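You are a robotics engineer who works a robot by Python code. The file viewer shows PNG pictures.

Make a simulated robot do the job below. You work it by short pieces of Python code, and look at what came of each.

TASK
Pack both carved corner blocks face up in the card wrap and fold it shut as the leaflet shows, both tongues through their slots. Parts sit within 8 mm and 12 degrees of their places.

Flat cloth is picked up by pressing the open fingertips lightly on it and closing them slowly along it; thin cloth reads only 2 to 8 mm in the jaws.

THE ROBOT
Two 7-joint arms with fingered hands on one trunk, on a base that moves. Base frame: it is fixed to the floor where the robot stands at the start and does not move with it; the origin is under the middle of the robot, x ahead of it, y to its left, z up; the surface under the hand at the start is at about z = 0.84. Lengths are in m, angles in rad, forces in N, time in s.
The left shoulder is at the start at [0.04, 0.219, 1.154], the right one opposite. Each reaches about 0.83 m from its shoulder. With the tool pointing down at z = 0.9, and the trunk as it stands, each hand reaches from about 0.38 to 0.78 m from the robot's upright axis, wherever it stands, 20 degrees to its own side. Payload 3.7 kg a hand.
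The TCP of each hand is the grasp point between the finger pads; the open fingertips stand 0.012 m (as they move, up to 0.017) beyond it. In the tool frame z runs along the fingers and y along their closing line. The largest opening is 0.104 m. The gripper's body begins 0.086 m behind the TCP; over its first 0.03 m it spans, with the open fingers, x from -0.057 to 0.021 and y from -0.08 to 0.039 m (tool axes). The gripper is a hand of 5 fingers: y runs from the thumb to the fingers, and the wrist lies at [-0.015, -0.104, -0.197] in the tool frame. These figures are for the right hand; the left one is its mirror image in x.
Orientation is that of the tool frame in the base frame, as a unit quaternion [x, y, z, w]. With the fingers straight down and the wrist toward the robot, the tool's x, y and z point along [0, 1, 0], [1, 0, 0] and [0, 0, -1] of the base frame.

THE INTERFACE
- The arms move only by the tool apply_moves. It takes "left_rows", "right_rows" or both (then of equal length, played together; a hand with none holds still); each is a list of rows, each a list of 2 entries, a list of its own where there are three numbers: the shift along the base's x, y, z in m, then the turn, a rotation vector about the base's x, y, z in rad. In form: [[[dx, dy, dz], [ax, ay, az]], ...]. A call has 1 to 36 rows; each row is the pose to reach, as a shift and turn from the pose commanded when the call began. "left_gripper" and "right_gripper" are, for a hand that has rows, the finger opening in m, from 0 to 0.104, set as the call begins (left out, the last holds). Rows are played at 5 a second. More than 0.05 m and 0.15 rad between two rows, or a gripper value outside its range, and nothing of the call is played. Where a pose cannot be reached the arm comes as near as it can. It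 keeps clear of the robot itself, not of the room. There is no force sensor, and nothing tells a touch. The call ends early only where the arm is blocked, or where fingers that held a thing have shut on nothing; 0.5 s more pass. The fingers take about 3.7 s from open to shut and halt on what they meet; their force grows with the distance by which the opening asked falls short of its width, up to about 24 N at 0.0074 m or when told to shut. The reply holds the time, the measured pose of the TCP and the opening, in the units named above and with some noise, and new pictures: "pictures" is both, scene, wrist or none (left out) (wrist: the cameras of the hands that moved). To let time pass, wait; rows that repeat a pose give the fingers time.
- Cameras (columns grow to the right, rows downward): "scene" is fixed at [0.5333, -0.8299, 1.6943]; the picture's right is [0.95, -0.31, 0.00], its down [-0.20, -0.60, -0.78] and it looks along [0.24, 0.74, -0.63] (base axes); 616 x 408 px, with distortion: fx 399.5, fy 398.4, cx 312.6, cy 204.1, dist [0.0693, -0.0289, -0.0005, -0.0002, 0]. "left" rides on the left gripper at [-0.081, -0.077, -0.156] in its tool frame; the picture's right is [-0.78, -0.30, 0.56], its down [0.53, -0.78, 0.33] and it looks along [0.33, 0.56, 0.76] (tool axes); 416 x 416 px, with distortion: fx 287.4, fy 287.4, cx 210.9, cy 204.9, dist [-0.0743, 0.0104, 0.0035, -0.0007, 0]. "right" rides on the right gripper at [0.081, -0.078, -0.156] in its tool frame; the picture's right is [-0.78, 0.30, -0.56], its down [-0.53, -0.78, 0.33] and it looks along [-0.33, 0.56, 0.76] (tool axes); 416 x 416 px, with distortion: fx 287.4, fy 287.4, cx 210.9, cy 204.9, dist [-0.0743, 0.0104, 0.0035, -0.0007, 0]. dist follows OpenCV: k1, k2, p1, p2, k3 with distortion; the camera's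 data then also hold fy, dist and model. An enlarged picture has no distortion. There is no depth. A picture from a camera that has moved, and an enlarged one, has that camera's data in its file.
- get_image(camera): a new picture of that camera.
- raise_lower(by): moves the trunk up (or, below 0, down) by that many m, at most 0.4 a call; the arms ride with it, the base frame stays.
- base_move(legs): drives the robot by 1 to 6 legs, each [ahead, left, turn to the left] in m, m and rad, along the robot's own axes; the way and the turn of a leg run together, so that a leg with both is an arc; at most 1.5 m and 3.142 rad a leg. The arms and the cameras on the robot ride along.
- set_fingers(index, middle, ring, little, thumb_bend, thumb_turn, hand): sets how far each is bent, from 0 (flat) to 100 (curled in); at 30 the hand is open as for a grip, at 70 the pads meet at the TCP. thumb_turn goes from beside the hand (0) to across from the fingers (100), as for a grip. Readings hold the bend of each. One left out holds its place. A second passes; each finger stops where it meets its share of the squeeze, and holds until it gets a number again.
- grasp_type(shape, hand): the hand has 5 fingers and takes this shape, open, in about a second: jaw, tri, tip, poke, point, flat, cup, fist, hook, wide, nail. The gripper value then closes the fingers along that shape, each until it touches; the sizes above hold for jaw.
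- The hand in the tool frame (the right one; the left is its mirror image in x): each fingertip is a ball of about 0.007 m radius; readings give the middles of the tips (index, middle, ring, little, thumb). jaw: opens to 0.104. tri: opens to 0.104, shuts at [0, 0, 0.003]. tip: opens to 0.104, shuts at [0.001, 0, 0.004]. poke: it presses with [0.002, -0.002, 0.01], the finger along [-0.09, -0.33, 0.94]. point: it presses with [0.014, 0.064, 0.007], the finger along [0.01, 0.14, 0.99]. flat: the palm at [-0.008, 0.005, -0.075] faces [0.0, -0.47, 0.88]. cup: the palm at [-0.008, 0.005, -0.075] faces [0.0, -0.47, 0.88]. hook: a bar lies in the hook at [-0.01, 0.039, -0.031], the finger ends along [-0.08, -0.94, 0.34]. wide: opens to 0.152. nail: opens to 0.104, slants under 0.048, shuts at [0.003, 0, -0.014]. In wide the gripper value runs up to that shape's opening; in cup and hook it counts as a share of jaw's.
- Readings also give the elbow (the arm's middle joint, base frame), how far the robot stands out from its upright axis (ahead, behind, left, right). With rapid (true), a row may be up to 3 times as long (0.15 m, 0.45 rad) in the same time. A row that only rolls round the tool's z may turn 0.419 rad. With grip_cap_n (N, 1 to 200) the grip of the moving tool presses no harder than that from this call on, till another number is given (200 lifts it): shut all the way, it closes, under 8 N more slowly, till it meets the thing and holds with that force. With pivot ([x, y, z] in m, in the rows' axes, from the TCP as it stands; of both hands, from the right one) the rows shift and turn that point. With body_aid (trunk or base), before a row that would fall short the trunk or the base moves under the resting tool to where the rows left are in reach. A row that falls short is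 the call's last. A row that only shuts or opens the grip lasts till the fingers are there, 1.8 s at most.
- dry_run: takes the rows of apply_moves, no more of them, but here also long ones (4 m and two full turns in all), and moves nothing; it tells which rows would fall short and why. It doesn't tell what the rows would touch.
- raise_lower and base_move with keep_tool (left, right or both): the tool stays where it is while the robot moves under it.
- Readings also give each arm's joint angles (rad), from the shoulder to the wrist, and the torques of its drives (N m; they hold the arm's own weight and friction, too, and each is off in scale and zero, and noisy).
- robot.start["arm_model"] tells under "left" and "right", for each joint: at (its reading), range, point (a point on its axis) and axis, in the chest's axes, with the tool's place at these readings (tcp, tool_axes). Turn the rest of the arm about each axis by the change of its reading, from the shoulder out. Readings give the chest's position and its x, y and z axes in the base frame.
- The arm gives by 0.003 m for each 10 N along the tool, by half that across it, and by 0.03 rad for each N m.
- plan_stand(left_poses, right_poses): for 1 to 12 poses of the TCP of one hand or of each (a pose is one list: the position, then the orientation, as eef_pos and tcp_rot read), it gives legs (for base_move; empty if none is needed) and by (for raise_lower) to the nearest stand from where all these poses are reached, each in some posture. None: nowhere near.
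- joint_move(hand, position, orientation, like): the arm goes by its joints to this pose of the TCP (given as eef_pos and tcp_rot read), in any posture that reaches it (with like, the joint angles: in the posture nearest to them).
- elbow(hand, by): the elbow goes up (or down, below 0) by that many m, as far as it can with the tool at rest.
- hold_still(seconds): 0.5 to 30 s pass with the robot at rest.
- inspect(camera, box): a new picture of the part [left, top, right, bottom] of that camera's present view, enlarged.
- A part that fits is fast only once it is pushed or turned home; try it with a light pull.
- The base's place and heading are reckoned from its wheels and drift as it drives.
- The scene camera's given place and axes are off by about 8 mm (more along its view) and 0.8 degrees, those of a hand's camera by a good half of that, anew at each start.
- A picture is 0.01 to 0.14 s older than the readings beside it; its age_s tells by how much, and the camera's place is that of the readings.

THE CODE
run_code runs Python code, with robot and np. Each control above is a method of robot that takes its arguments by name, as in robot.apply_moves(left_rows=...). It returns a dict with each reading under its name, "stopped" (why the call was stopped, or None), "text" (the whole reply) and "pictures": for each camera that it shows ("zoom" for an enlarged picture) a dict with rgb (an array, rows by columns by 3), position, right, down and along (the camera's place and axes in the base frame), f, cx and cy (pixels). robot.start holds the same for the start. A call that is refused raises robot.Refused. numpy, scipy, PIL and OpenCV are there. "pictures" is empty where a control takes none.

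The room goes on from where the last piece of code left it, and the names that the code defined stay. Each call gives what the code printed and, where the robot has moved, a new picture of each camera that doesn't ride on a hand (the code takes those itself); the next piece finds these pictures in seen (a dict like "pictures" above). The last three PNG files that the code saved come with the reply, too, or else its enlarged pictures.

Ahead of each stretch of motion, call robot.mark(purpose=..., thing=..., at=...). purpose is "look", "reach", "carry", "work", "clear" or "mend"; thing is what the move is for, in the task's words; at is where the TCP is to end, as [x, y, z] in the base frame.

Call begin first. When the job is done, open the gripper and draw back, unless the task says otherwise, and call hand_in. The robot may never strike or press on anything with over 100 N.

Request:
begin()

```text
The code runs in /workdir/runs/start0.
t: 0.0
left_eef_pos: [0.5203, 0.1121, 1.13]
left_tcp_rot: [0.706, 0.708, 0.0, -0.001]
left_width: 0.1036
left_shape: jaw
left_bend: [30.0, 30.0, 30.0, 30.0, 30.0, 97.0]
left_fingertips: [[-0.0057, 0.0578, 0.0027], [0.0109, 0.0589, 0.0036], [0.0277, 0.0599, 0.0002], [0.043, 0.057, -0.019], [0.0002, -0.0589, 0.0019]]
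left_joint angles: [1.798, 0.586, -1.288, 1.751, 1.236, -1.67, 1.098]
left_joint torques: [13.25, 1.31, 5.12, 1.09, -0.79, 0.32, 0.12]
left_elbow: [0.3063, 0.379, 1.2235]
right_eef_pos: [0.42, -0.1995, 1.1164]
right_tcp_rot: [0.707, 0.707, 0.0, -0.001]
right_width: 0.1037
right_shape: jaw
right_bend: [30.0, 30.0, 30.0, 30.0, 30.0, 97.0]
right_fingertips: [[0.0065, 0.0571, 0.0037], [-0.0116, 0.0595, 0.0039], [-0.0275, 0.0593, 0.0012], [-0.0426, 0.0562, -0.0192], [-0.0001, -0.0589, 0.0027]]
right_joint angles: [1.45, 0.841, -0.782, 2.187, -1.894, 1.969, -2.061]
right_joint torques: [7.68, -0.57, 3.03, -0.55, -0.71, -0.46, -0.06]
right_elbow: [0.2624, -0.4469, 1.1387]
trunk travel left (down, up): [-0.391, 0.081]
robot x, y, heading: [-0.0012, 0.0011, 0.002]
stands out: [0.596, 0.349, 0.449, 0.522]
chest position: [0.0012, -0.0006, 1.1534]
chest axes: [[1.0, 0.0, -0.0023], [0.0, 1.0, 0.0004], [0.0023, -0.0004, 1.0]]
at 0 s; pictures: scene
```

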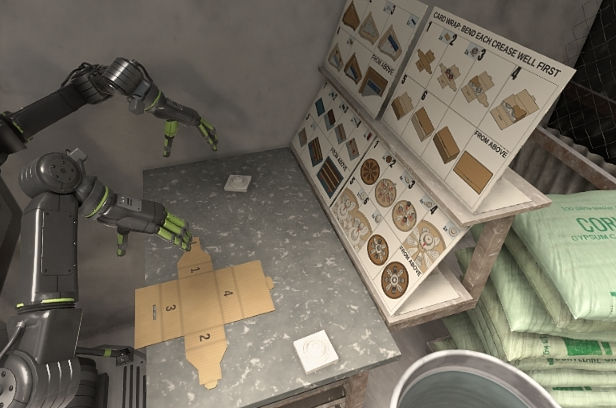

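```python
from PIL import Image
import cv2
def save(p,name,scale=1):
    im=Image.fromarray(np.asarray(p['rgb']).astype(np.uint8))
    if scale!=1: im=im.resize((int(im.width*scale),int(im.height*scale)),Image.LANCZOS)
    im.save(name)
r=robot.inspect(camera='scene',box=[375,0,585,215]); z=r['pictures']['zoom']; print(z['rgb'].shape,{k:v for k,v in z.items() if k!='rgb'}); save(z,'leaf.png')
r=robot.inspect(camera='scene',box=[120,225,300,400]); z=r['pictures']['zoom']; save(z,'wrap.png'); zw=z
print(robot.start.keys()); print(robot.start['arm_model'])
```

```text
(411, 616, 3) {'position': array([ 0.5333, -0.8299,  1.6943]), 'right': array([ 0.9506, -0.3105,  0.    ]), 'down': array([-0.1957, -0.5991, -0.7764]), 'along': array([ 0.2411,  0.738 , -0.6303]), 'f': 773.7, 'cx': 24.4, 'cy': 389.5, 'age_s': 0.05}
dict_keys(['stopped', 'text', 't', 'left_eef_pos', 'left_tcp_rot', 'left_width', 'left_shape', 'left_bend', 'left_fingertips', 'left_joint angles', 'left_joint torques', 'left_elbow', 'right_eef_pos', 'right_tcp_rot', 'right_width', 'right_shape', 'right_bend', 'right_fingertips', 'right_joint angles', 'right_joint torques', 'right_elbow', 'trunk travel left (down, up)', 'robot x, y, heading', 'stands out', 'chest position', 'chest axes', 'pictures', 'arm_model'])
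{'left': {'at': [1.79769, 0.58626, -1.28788, 1.74987, 1.23622, -1.66941, 1.09834], 'range': [[-1.15192, 2.96706], [-0.40143, 2.56563], [-2.56563, 2.56563], [0.03491, 2.51327], [-2.86234, 2.86234], [-2.00713, 2.00713], [-3.00197, 3.00197]], 'point': [[0.0374, 0.1511, 0.0006], [0.0374, 0.2197, 0.0006], [0.1146, 0.2723, 0.0186], [0.3038, 0.3792, 0.0684], [0.3497, 0.3043, 0.1066], [0.4099, 0.128, 0.1769], [0.4431, 0.1279, 0.133]], 'axis': [[0.0, -1.0, 0.0004], [-0.2272, 0.0004, 0.9738], [-0.8112, -0.5534, -0.189], [0.3686, -0.233, -0.8999], [-0.3022, 0.8855, -0.353], [-0.7094, -0.4562, -0.5373], [-0.6039, 0.0004, 0.797]], 'slides': [False, False, False, False, False, False, False], 'tcp': [0.5148, 0.1128, -0.0201], 'tool_axes': [[-0.0008, 1.0, -0.0011], [1.0, 0.0008, 0.0027], [0.0027, -0.0011, -1.0]]}, 'right': {'at': [1.45107, 0.84107, -0.78121, 2.18637, -1.89386, 1.96873, -2.06054], 'range': [[-1.15192, 2.96706], [-0.40143, 2.56563], [-2.56563, 2.56563], [0.03491, 2.51327], [-2.86234, 2.86234], [-2.00713, 2.00713], [-3.00197, 3.00197]], 'point': [[0.0374, -0.1501, 0.0007], [0.0374, -0.2186, 0.0008], [0.1004, -0.2896, -0.0066], [0.2595, -0.4457, -0.011], [0.2877, -0.3761, 0.0486], [0.3099, -0.2141, 0.1621], [0.3431, -0.2141, 0.1183]], 'axis': [[0.0, -1.0, 0.0004], [-0.1172, -0.0004, -0.9931], [0.6621, -0.7453, -0.0778], [-0.4431, -0.4731, 0.7615], [0.1112, 0.8139, 0.5703], [-0.7028, 0.4701, -0.5339], [0.6046, -0.0005, -0.7965]], 'slides': [False, False, False, False, False, False, False], 'tcp': [0.415, -0.1992, -0.0348], 'tool_axes': [[0.0001, 1.0, -0.0006], [1.0, -0.0001, 0.0036], [0.0036, -0.0006, -1.0]]}}
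at 0 s; pictures: leaf.png, wrap.png
```

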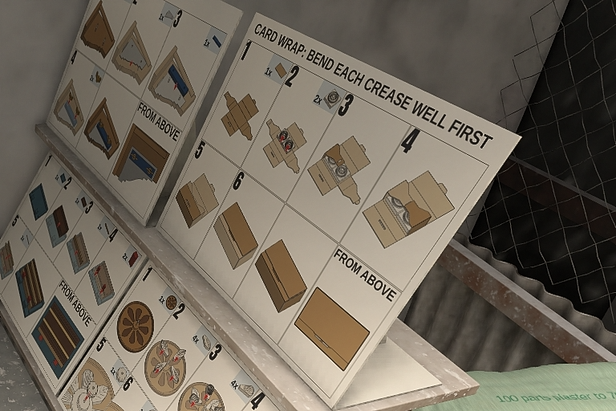

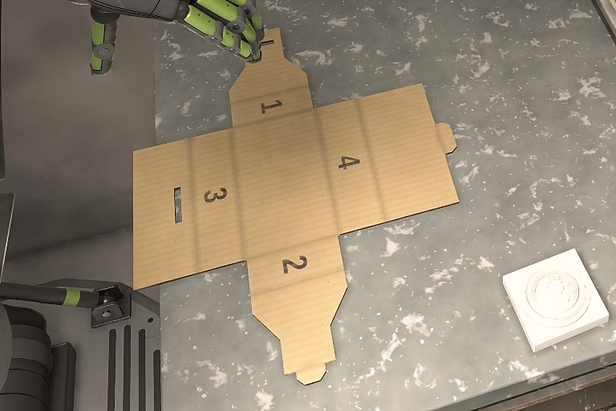

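```python
for i,b in enumerate([[405,20,470,100],[455,45,545,135],[383,70,455,150]]):
    r=robot.inspect(camera='scene',box=b); z=r['pictures']['zoom']; save(z,f'l{i}.png',2)
```

```text
at 0 s; pictures: l0.png, l1.png, l2.png
```

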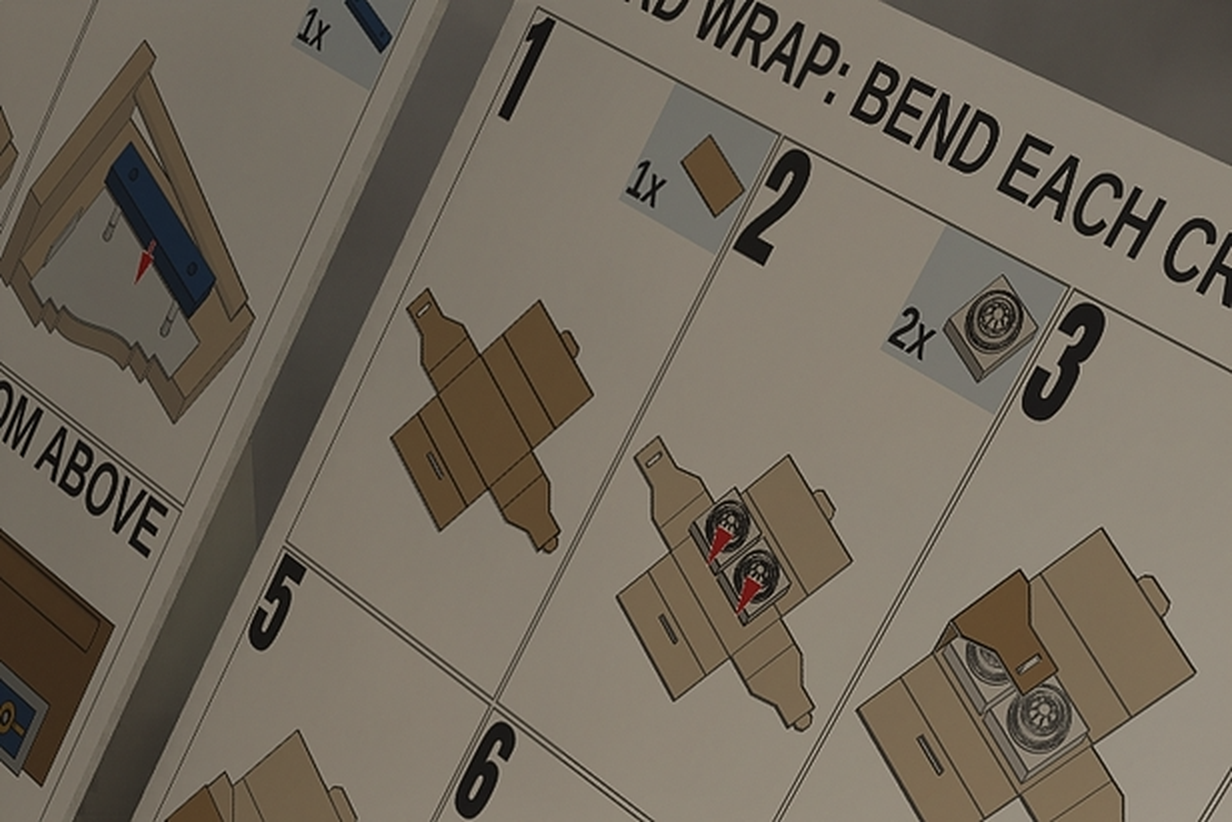

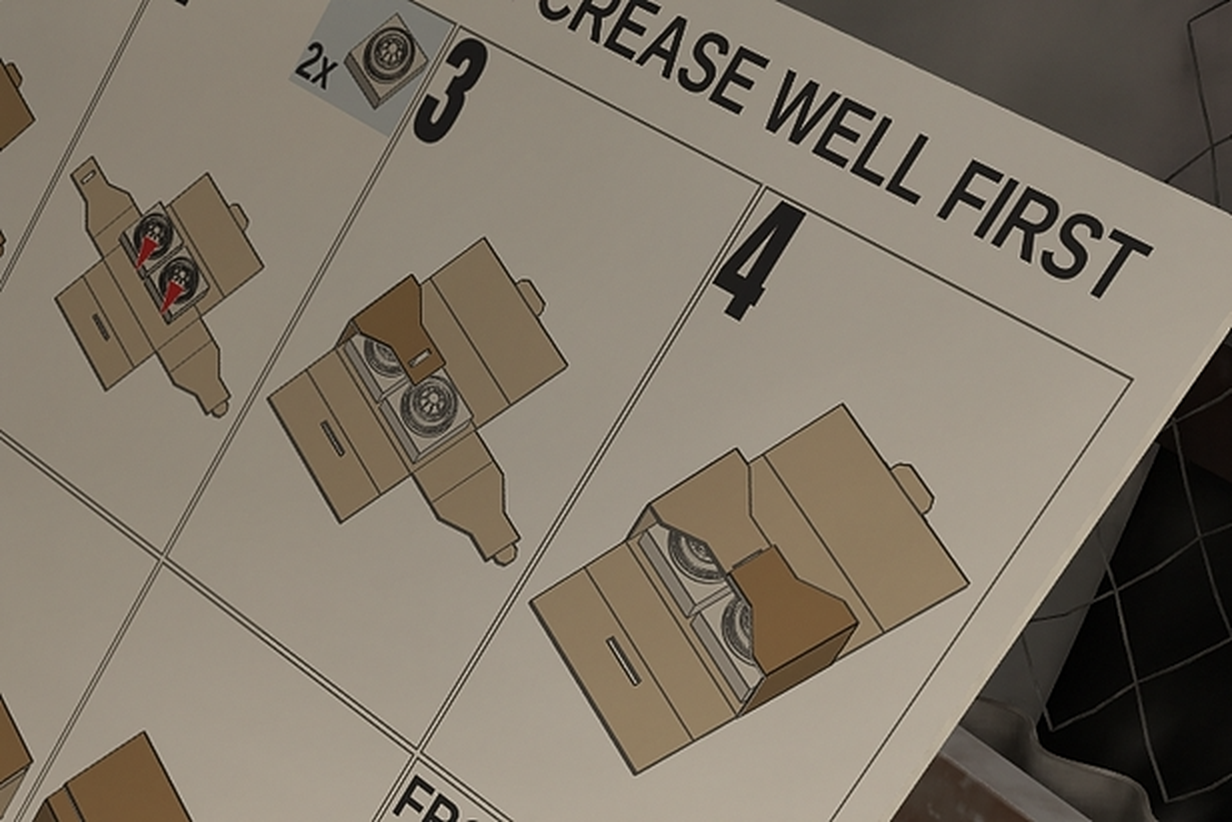

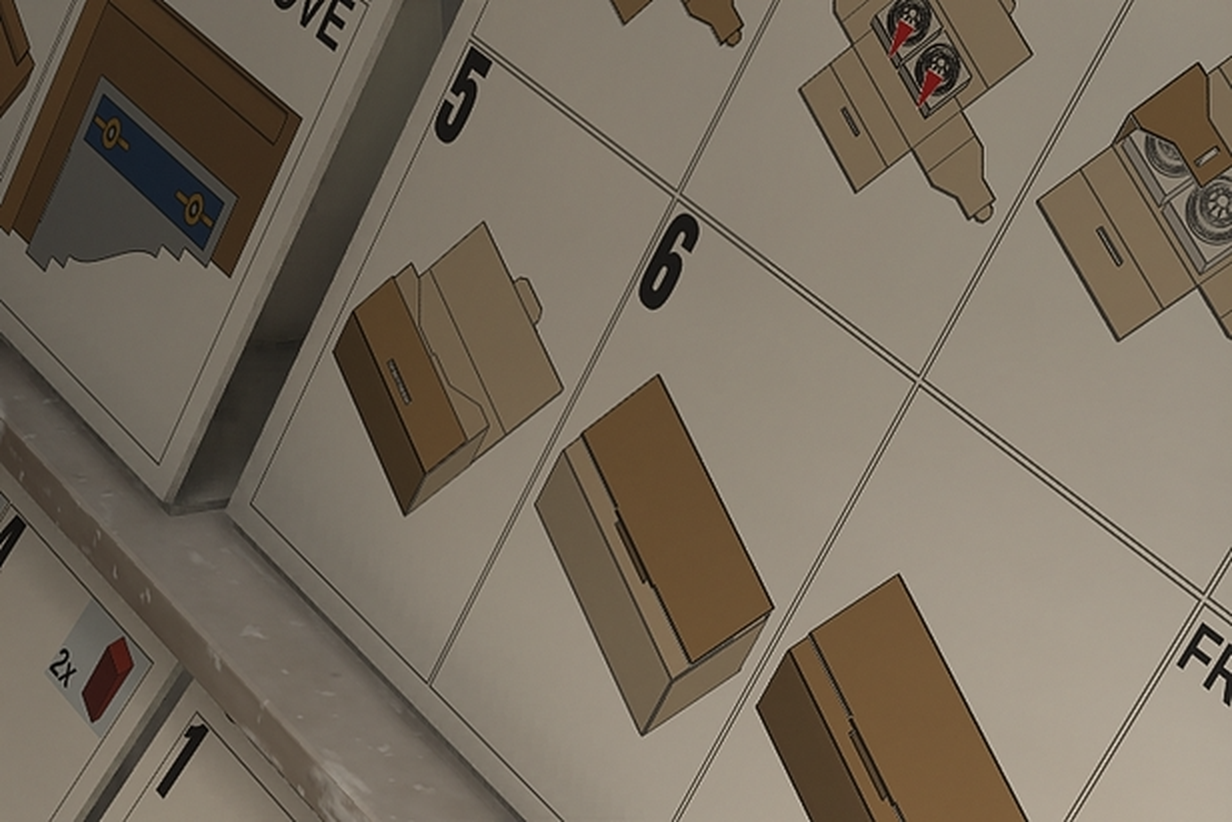

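```python
for i,b in enumerate([[425,120,505,200],[490,90,540,135],[405,100,465,170]]):
    r=robot.inspect(camera='scene',box=b); z=r['pictures']['zoom']; save(z,f'l{i}.png',2)
```

```text
at 0 s; pictures: l0.png, l1.png, l2.png
```

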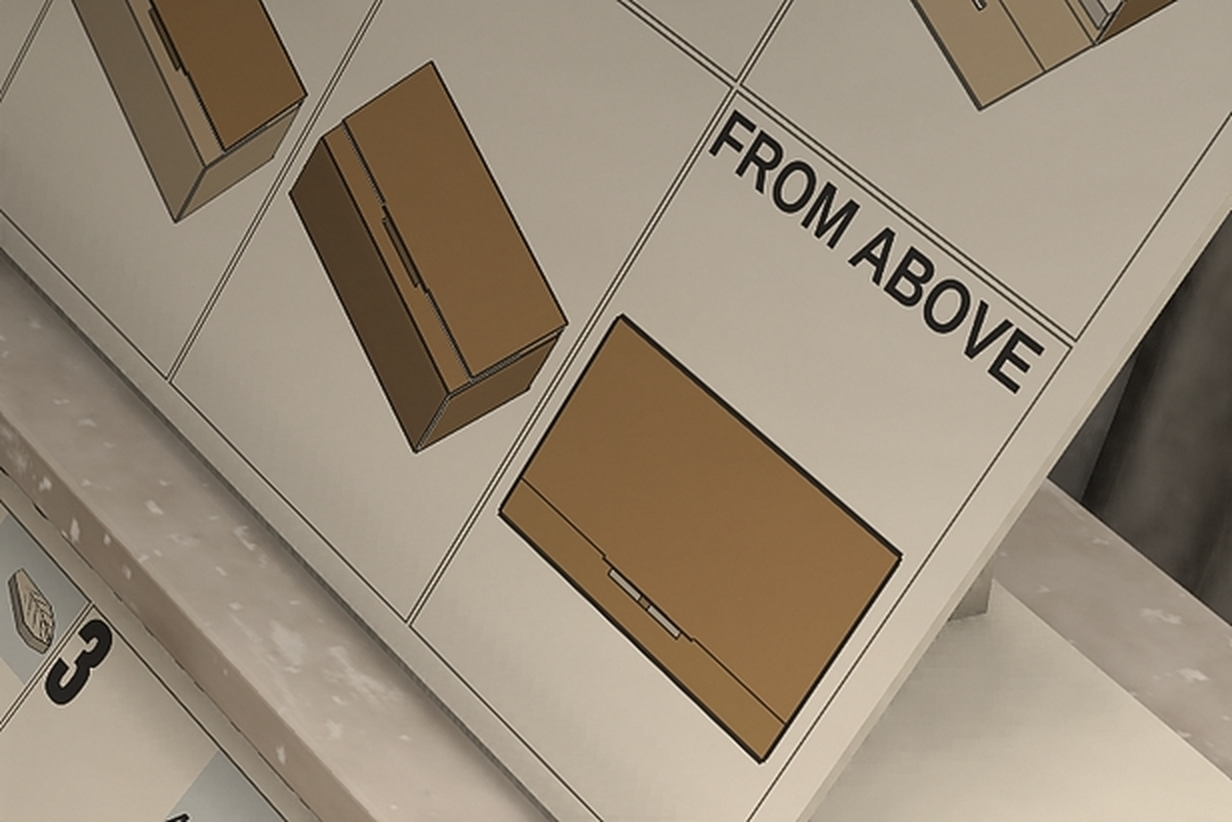

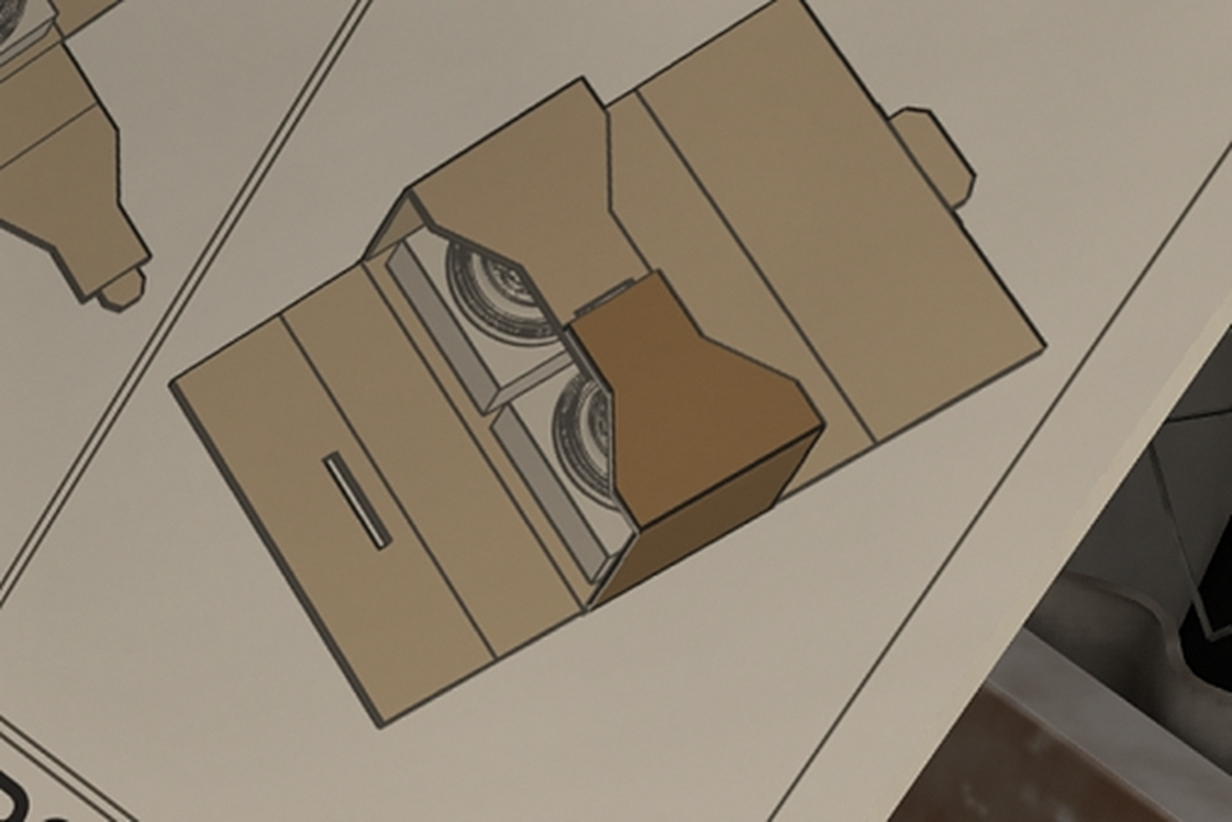

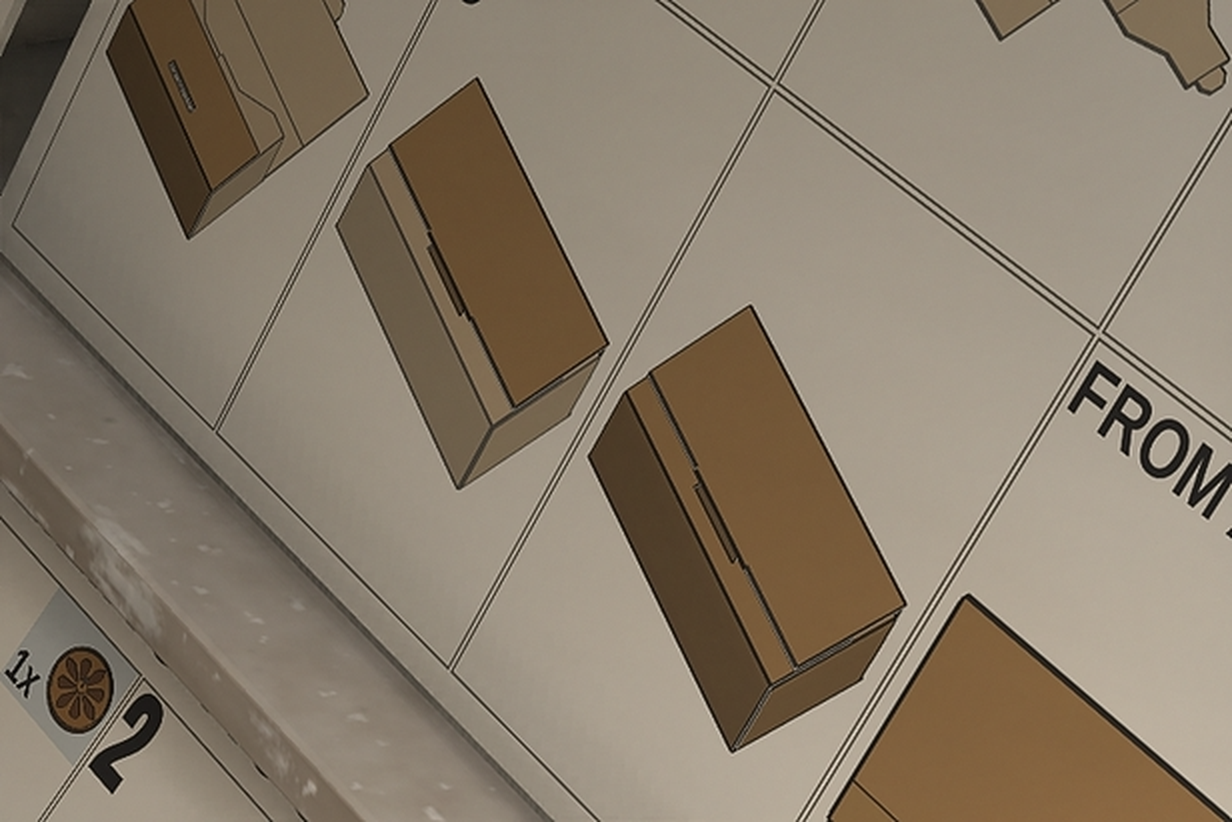

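```python
pl=robot.get_image(camera='left')['pictures']['left']; pr=robot.get_image(camera='right')['pictures']['right']
ps=robot.get_image(camera='scene')['pictures']['scene']
save(pl,'pl.png',2); save(pr,'pr.png',2); save(ps,'ps.png',2)
for p in (pl,pr,ps): print({k:v for k,v in p.items() if k!='rgb'})
```

```text
{'position': array([0.4431, 0.0318, 1.2857]), 'right': array([-0.2977, -0.7767, -0.555 ]), 'down': array([-0.777 ,  0.5349, -0.332 ]), 'along': array([ 0.5547,  0.3323, -0.7627]), 'f': 287.4, 'cx': 210.9, 'cy': 204.9, 'fy': 287.4, 'dist': array([-0.0743,  0.0104,  0.0035, -0.0007,  0.    ]), 'model': 'radial', 'age_s': 0.043}
{'position': array([ 0.3413, -0.1202,  1.2719]), 'right': array([ 0.298 , -0.7758,  0.5562]), 'down': array([-0.777 , -0.5357, -0.3308]), 'along': array([ 0.5545, -0.3335, -0.7624]), 'f': 287.4, 'cx': 210.9, 'cy': 204.9, 'fy': 287.4, 'dist': array([-0.0743,  0.0104,  0.0035, -0.0007,  0.    ]), 'model': 'radial', 'age_s': 0.026}
{'position': array([ 0.5333, -0.8299,  1.6943]), 'right': array([ 0.9506, -0.3105,  0.    ]), 'down': array([-0.1957, -0.5991, -0.7764]), 'along': array([ 0.2411,  0.738 , -0.6303]), 'f': 399.5, 'cx': 312.6, 'cy': 204.1, 'fy': 398.4, 'dist': array([ 0.0693, -0.0289, -0.0005, -0.0002,  0.    ]), 'model': 'radial', 'age_s': 0.05}
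at 0 s; pictures: pl.png, pr.png, ps.png
```

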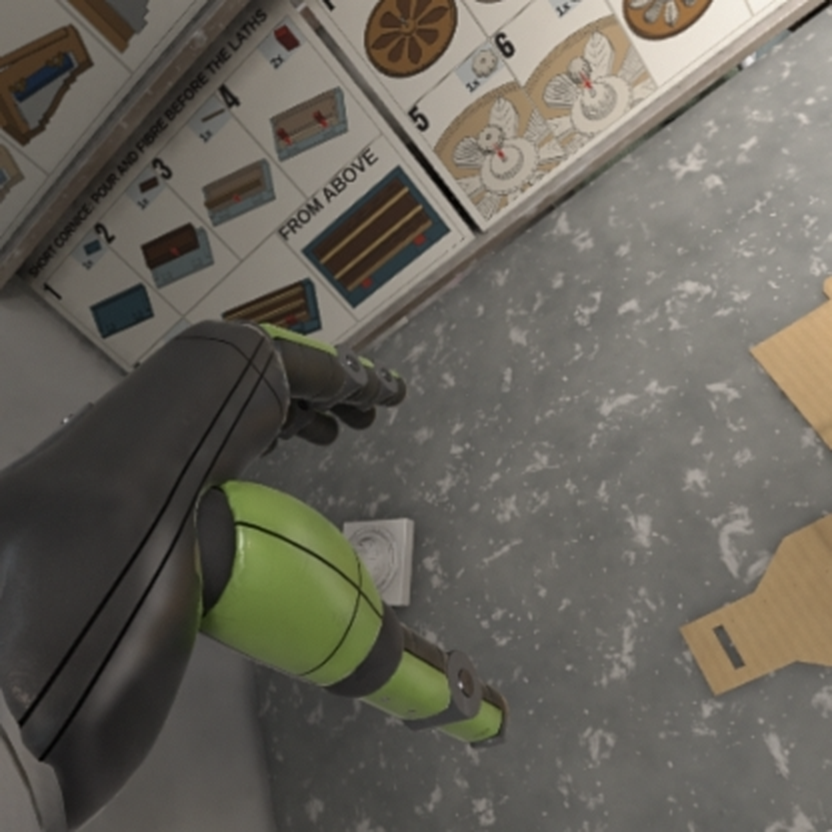

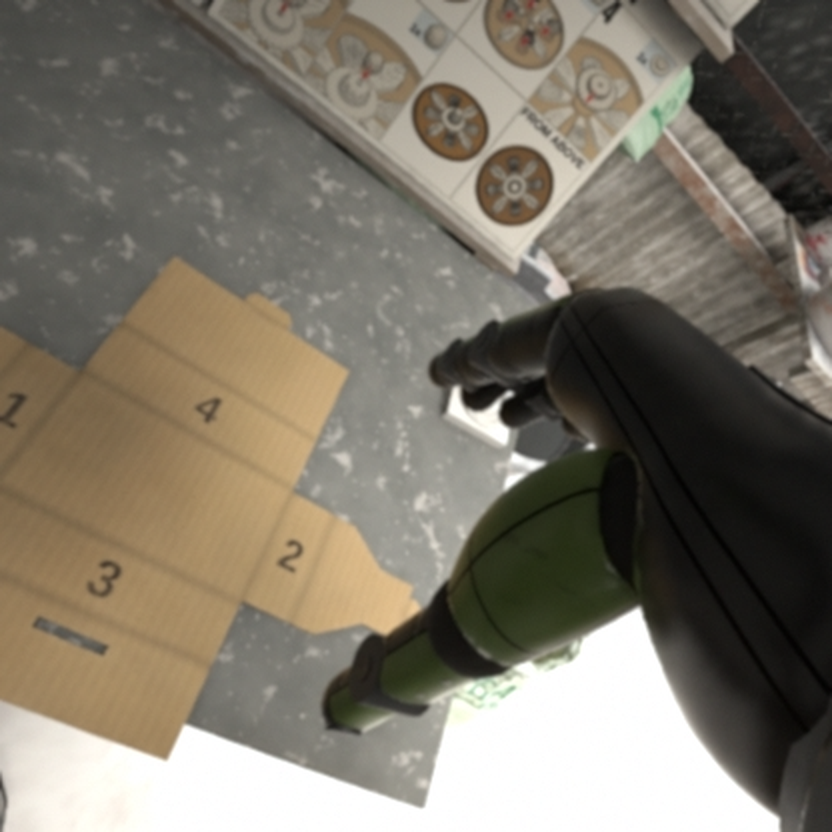

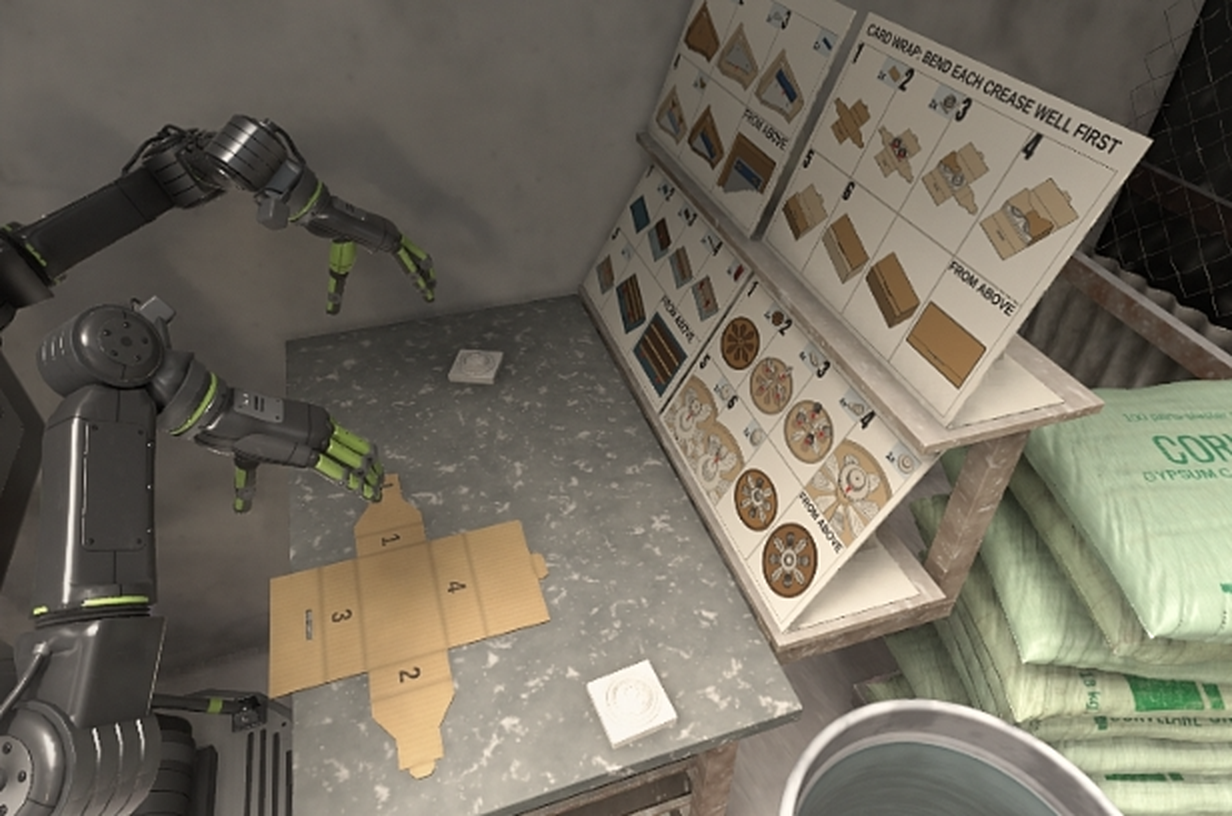

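```python
def proj(p,P):
    P=np.asarray(P,float); d=P-p['position']
    x=d@p['right']; y=d@p['down']; w=d@p['along']
    a=x/w; b=y/w
    if 'dist' in p and p.get('dist') is not None:
        k1,k2,p1,p2,k3=p['dist']; r2=a*a+b*b; rad=1+k1*r2+k2*r2**2+k3*r2**3
        a,b=a*rad+2*p1*a*b+p2*(r2+2*a*a), b*rad+p1*(r2+2*b*b)+2*p2*a*b
    return np.stack([p['f']*a+p['cx'],p.get('fy',p['f'])*b+p['cy']],-1)
def ray(p,u,v):
    a=(u-p['cx'])/p['f']; b=(v-p['cy'])/p.get('fy',p['f'])
    if 'dist' in p and p.get('dist') is not None:
        k1,k2,p1,p2,k3=p['dist']; a0,b0=a,b
        for _ in range(20):
            r2=a*a+b*b; rad=1+k1*r2+k2*r2**2+k3*r2**3
            a=(a0-2*p1*a*b-p2*(r2+2*a*a))/rad; b=(b0-p1*(r2+2*b*b)-2*p2*a*b)/rad
    d=a*p['right']+b*p['down']+p['along']; return d/np.linalg.norm(d)
def onz(p,u,v,z):
    d=ray(p,u,v); return p['position']+d*(z-p['position'][2])/d[2]
def tri(obs):
    A=np.zeros((3,3)); b=np.zeros(3)
    for p,u,v in obs:
        d=ray(p,u,v); M=np.eye(3)-np.outer(d,d); A+=M; b+=M@p['position']
    X=np.linalg.solve(A,b)
    return X,[np.linalg.norm(np.cross(X-p['position'],ray(p,u,v))) for p,u,v in obs]
def ortho(pics,z,x0,x1,y0,y1,res):
    # image: right = +x, up = +y
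    xs=np.arange(x0,x1,res); ys=np.arange(y1,y0,-res)
    X,Y=np.meshgrid(xs,ys); P=np.stack([X,Y,np.full_like(X,z)],-1)
    out=np.zeros(X.shape+(3,),np.uint8)
    for p in pics:
        uv=proj(p,P).astype(np.float32); h,w=p['rgb'].shape[:2]
        m=(uv[...,0]>0)&(uv[...,0]<w-1)&(uv[...,1]>0)&(uv[...,1]<h-1)&((P-p['position'])@p['along']>0)
        im=cv2.remap(np.asarray(p['rgb']).astype(np.uint8),uv[...,0],uv[...,1],cv2.INTER_CUBIC)
        out[m]=im[m]
    return out
def grid(im,x0,x1,y0,y1,res,step=0.02):
    im=im.copy()
    for x in np.arange(np.ceil(x0/step)*step,x1,step):
        u=int(round((x-x0)/res)); cv2.line(im,(u,0),(u,8),(0,255,255),1); cv2.putText(im,f'{x:.2f}',(u-14,20),0,0.35,(0,255,255),1)
        for y in np.arange(np.ceil(y0/step)*step,y1,step):
            v=int(round((y1-y)/res)); cv2.circle(im,(u,v),1,(0,0,255),-1)
    for y in np.arange(np.ceil(y0/step)*step,y1,step):
        v=int(round((y1-y)/res)); cv2.putText(im,f'{y:.2f}',(0,v+4),0,0.35,(0,255,255),1)
    return im
def zoom(cam,box):
    return robot.inspect(camera=cam,box=[int(b) for b in box])['pictures']['zoom']
zs=[]
for u in (125,205):
    for v in (225,280,335):
        zs.append(zoom('scene',[u,v,u+102,v+68]))
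box=(0.28,0.66,-0.38,0.12,0.0005)
im=ortho([ps]+zs,0.84,*box); Image.fromarray(grid(im,*box)).save('o1.png')
zr=[zoom('right',[0,110,220,400]),zoom('right',[0,110,130,240]),zoom('right',[90,130,220,260]),zoom('right',[0,240,130,390]),zoom('right',[90,220,220,350])]
im=ortho([pr]+zr,0.84,*box); Image.fromarray(grid(im,*box)).save('o2.png')
zl=[zoom('left',[300,120,416,236]),zoom('left',[300,240,416,356])]
im=ortho([pl]+zl,0.84,*box); Image.fromarray(grid(im,*box)).save('o3.png')
print({k:v for k,v in zs[0].items() if k!='rgb'},zs[0]['rgb'].shape)
```

```text
{'position': array([ 0.5333, -0.8299,  1.6943]), 'right': array([ 0.9506, -0.3105,  0.    ]), 'down': array([-0.1957, -0.5991, -0.7764]), 'along': array([ 0.2411,  0.738 , -0.6303]), 'f': 2415.3, 'cx': 1124.4, 'cy': -125.1, 'age_s': 0.05} (411, 616, 3)
at 0 s; pictures: o1.png, o2.png, o3.png
```

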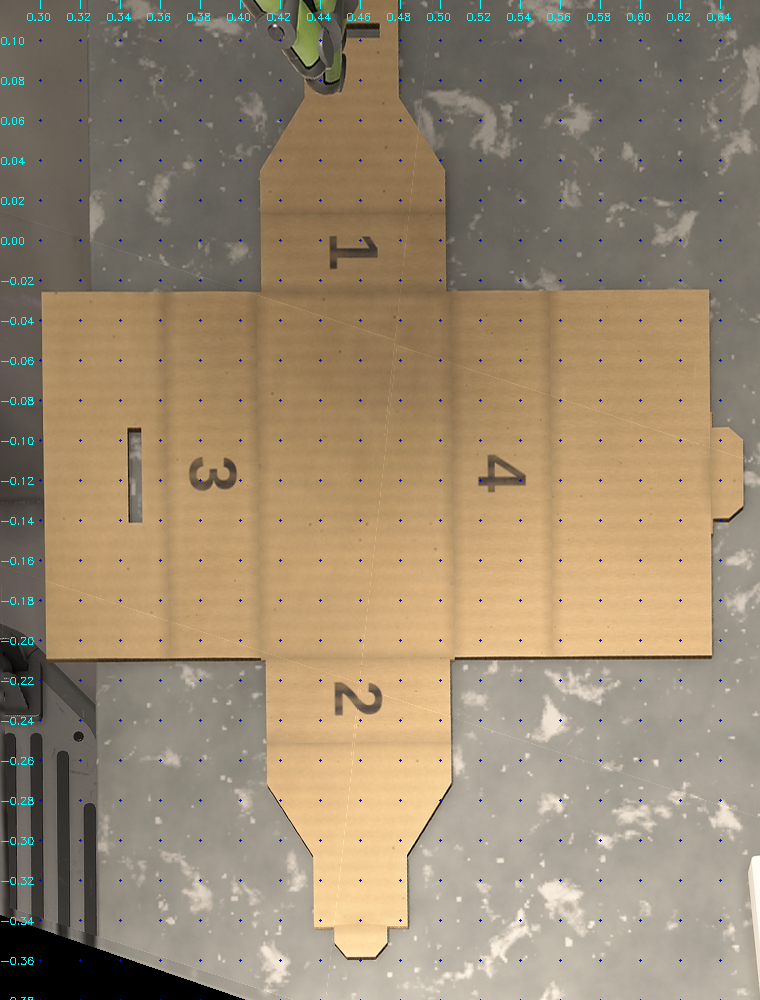

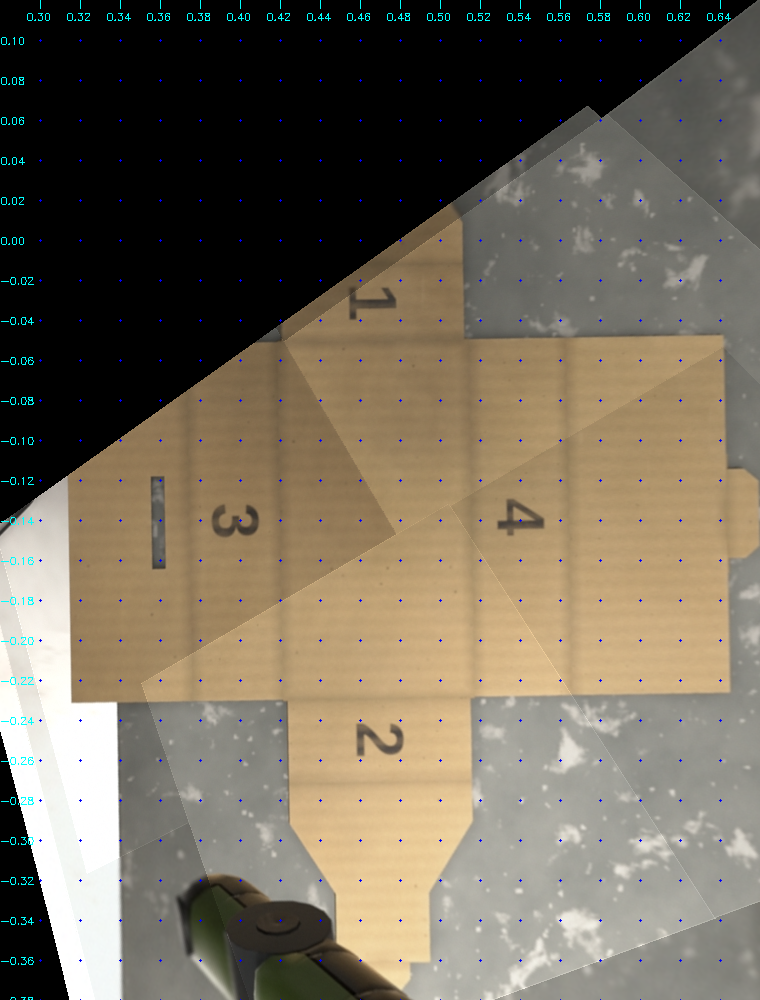

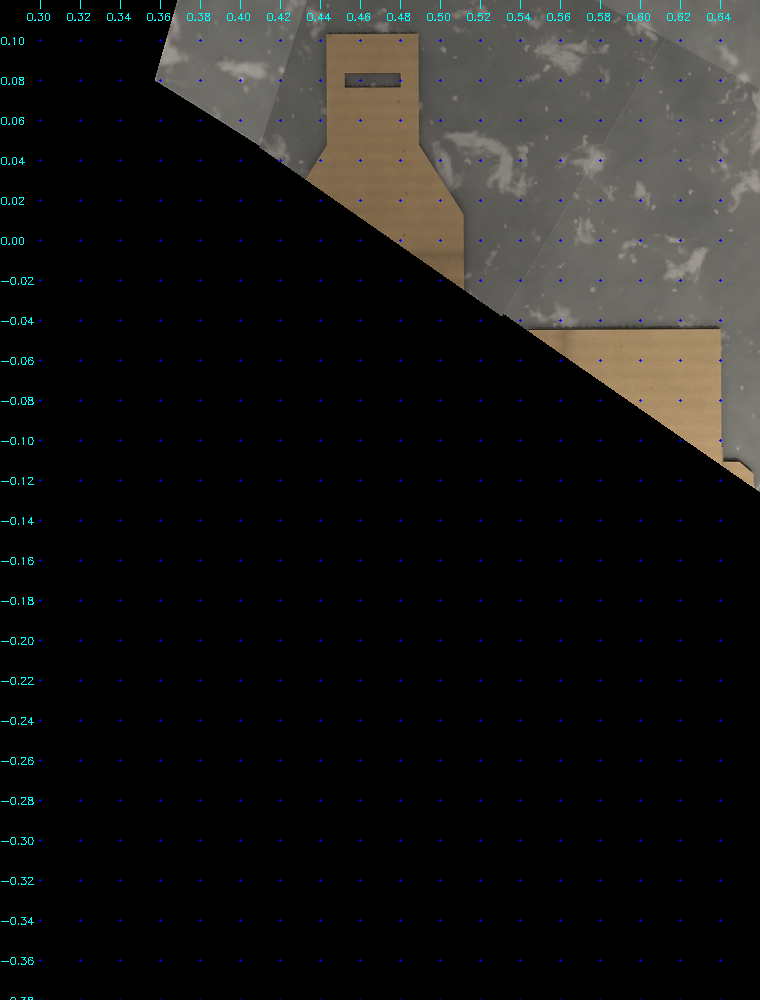

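```python
a=zoom('scene',[180,355,240,395]); save(a,'a.png',2)
b=zoom('scene',[240,262,300,312]); save(b,'b.png',2)
c=zoom('scene',[280,322,355,382]); save(c,'c.png',2); zbR=c
```

```text
at 0 s; pictures: a.png, b.png, c.png
```

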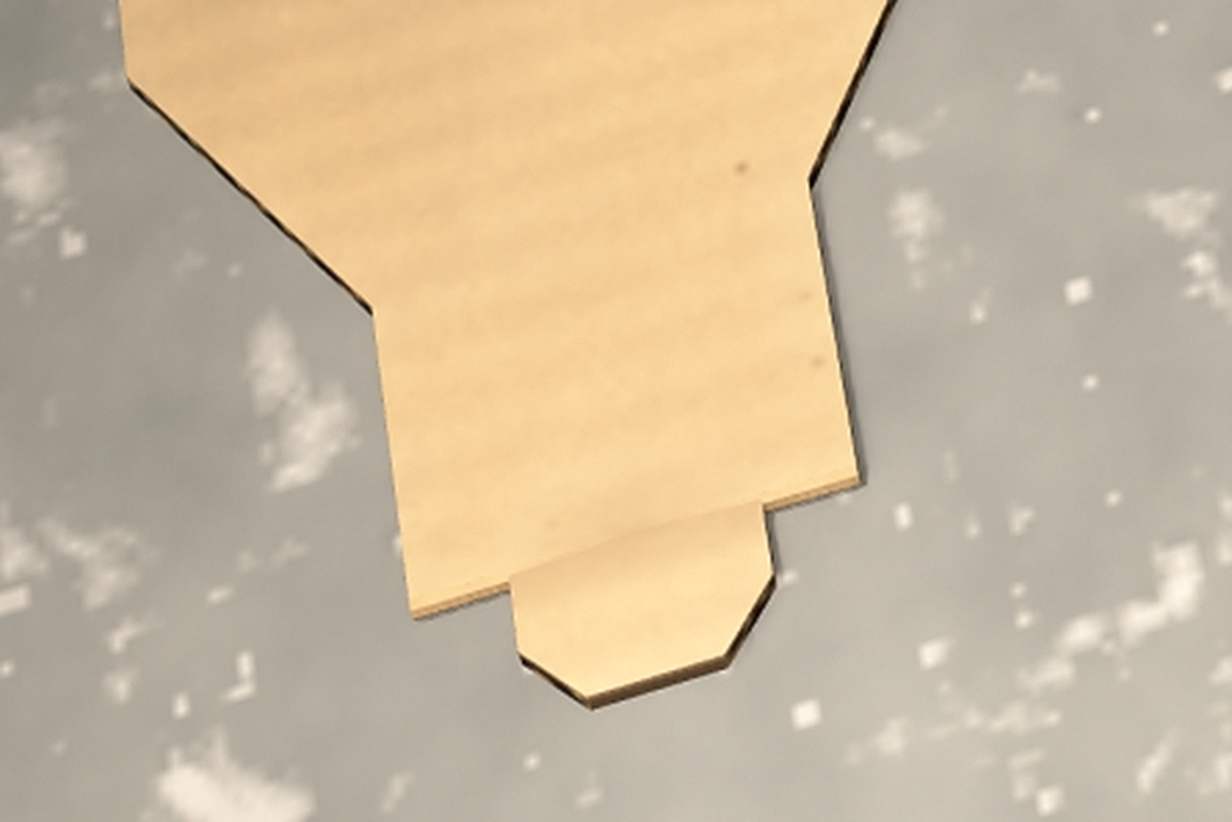

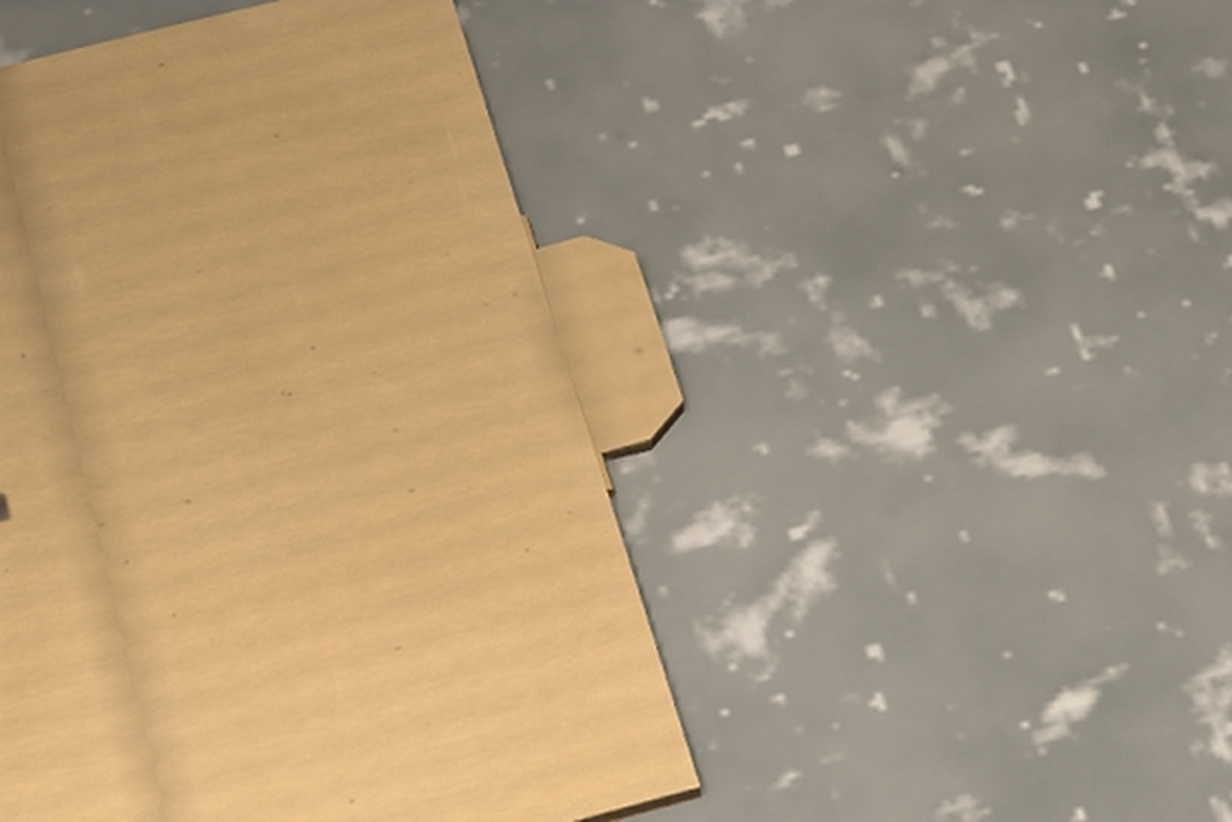

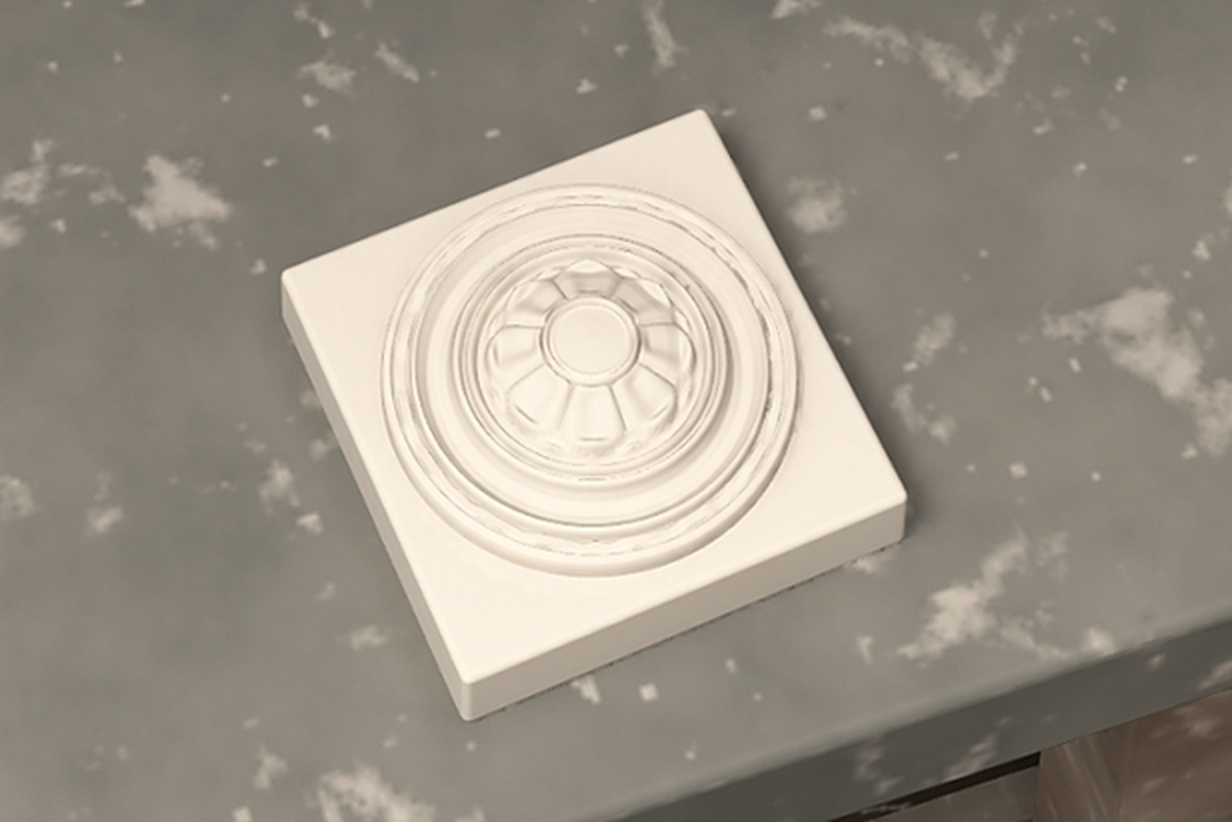

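```python
zhR=zoom('scene',[100,185,202,265]); save(zhR,'a.png',2)
zhL=zoom('scene',[135,90,237,165]); save(zhL,'b.png',2)
zbL=zoom('scene',[208,163,268,203]); save(zbL,'c.png',2)
```

```text
at 0 s; pictures: a.png, b.png, c.png
```

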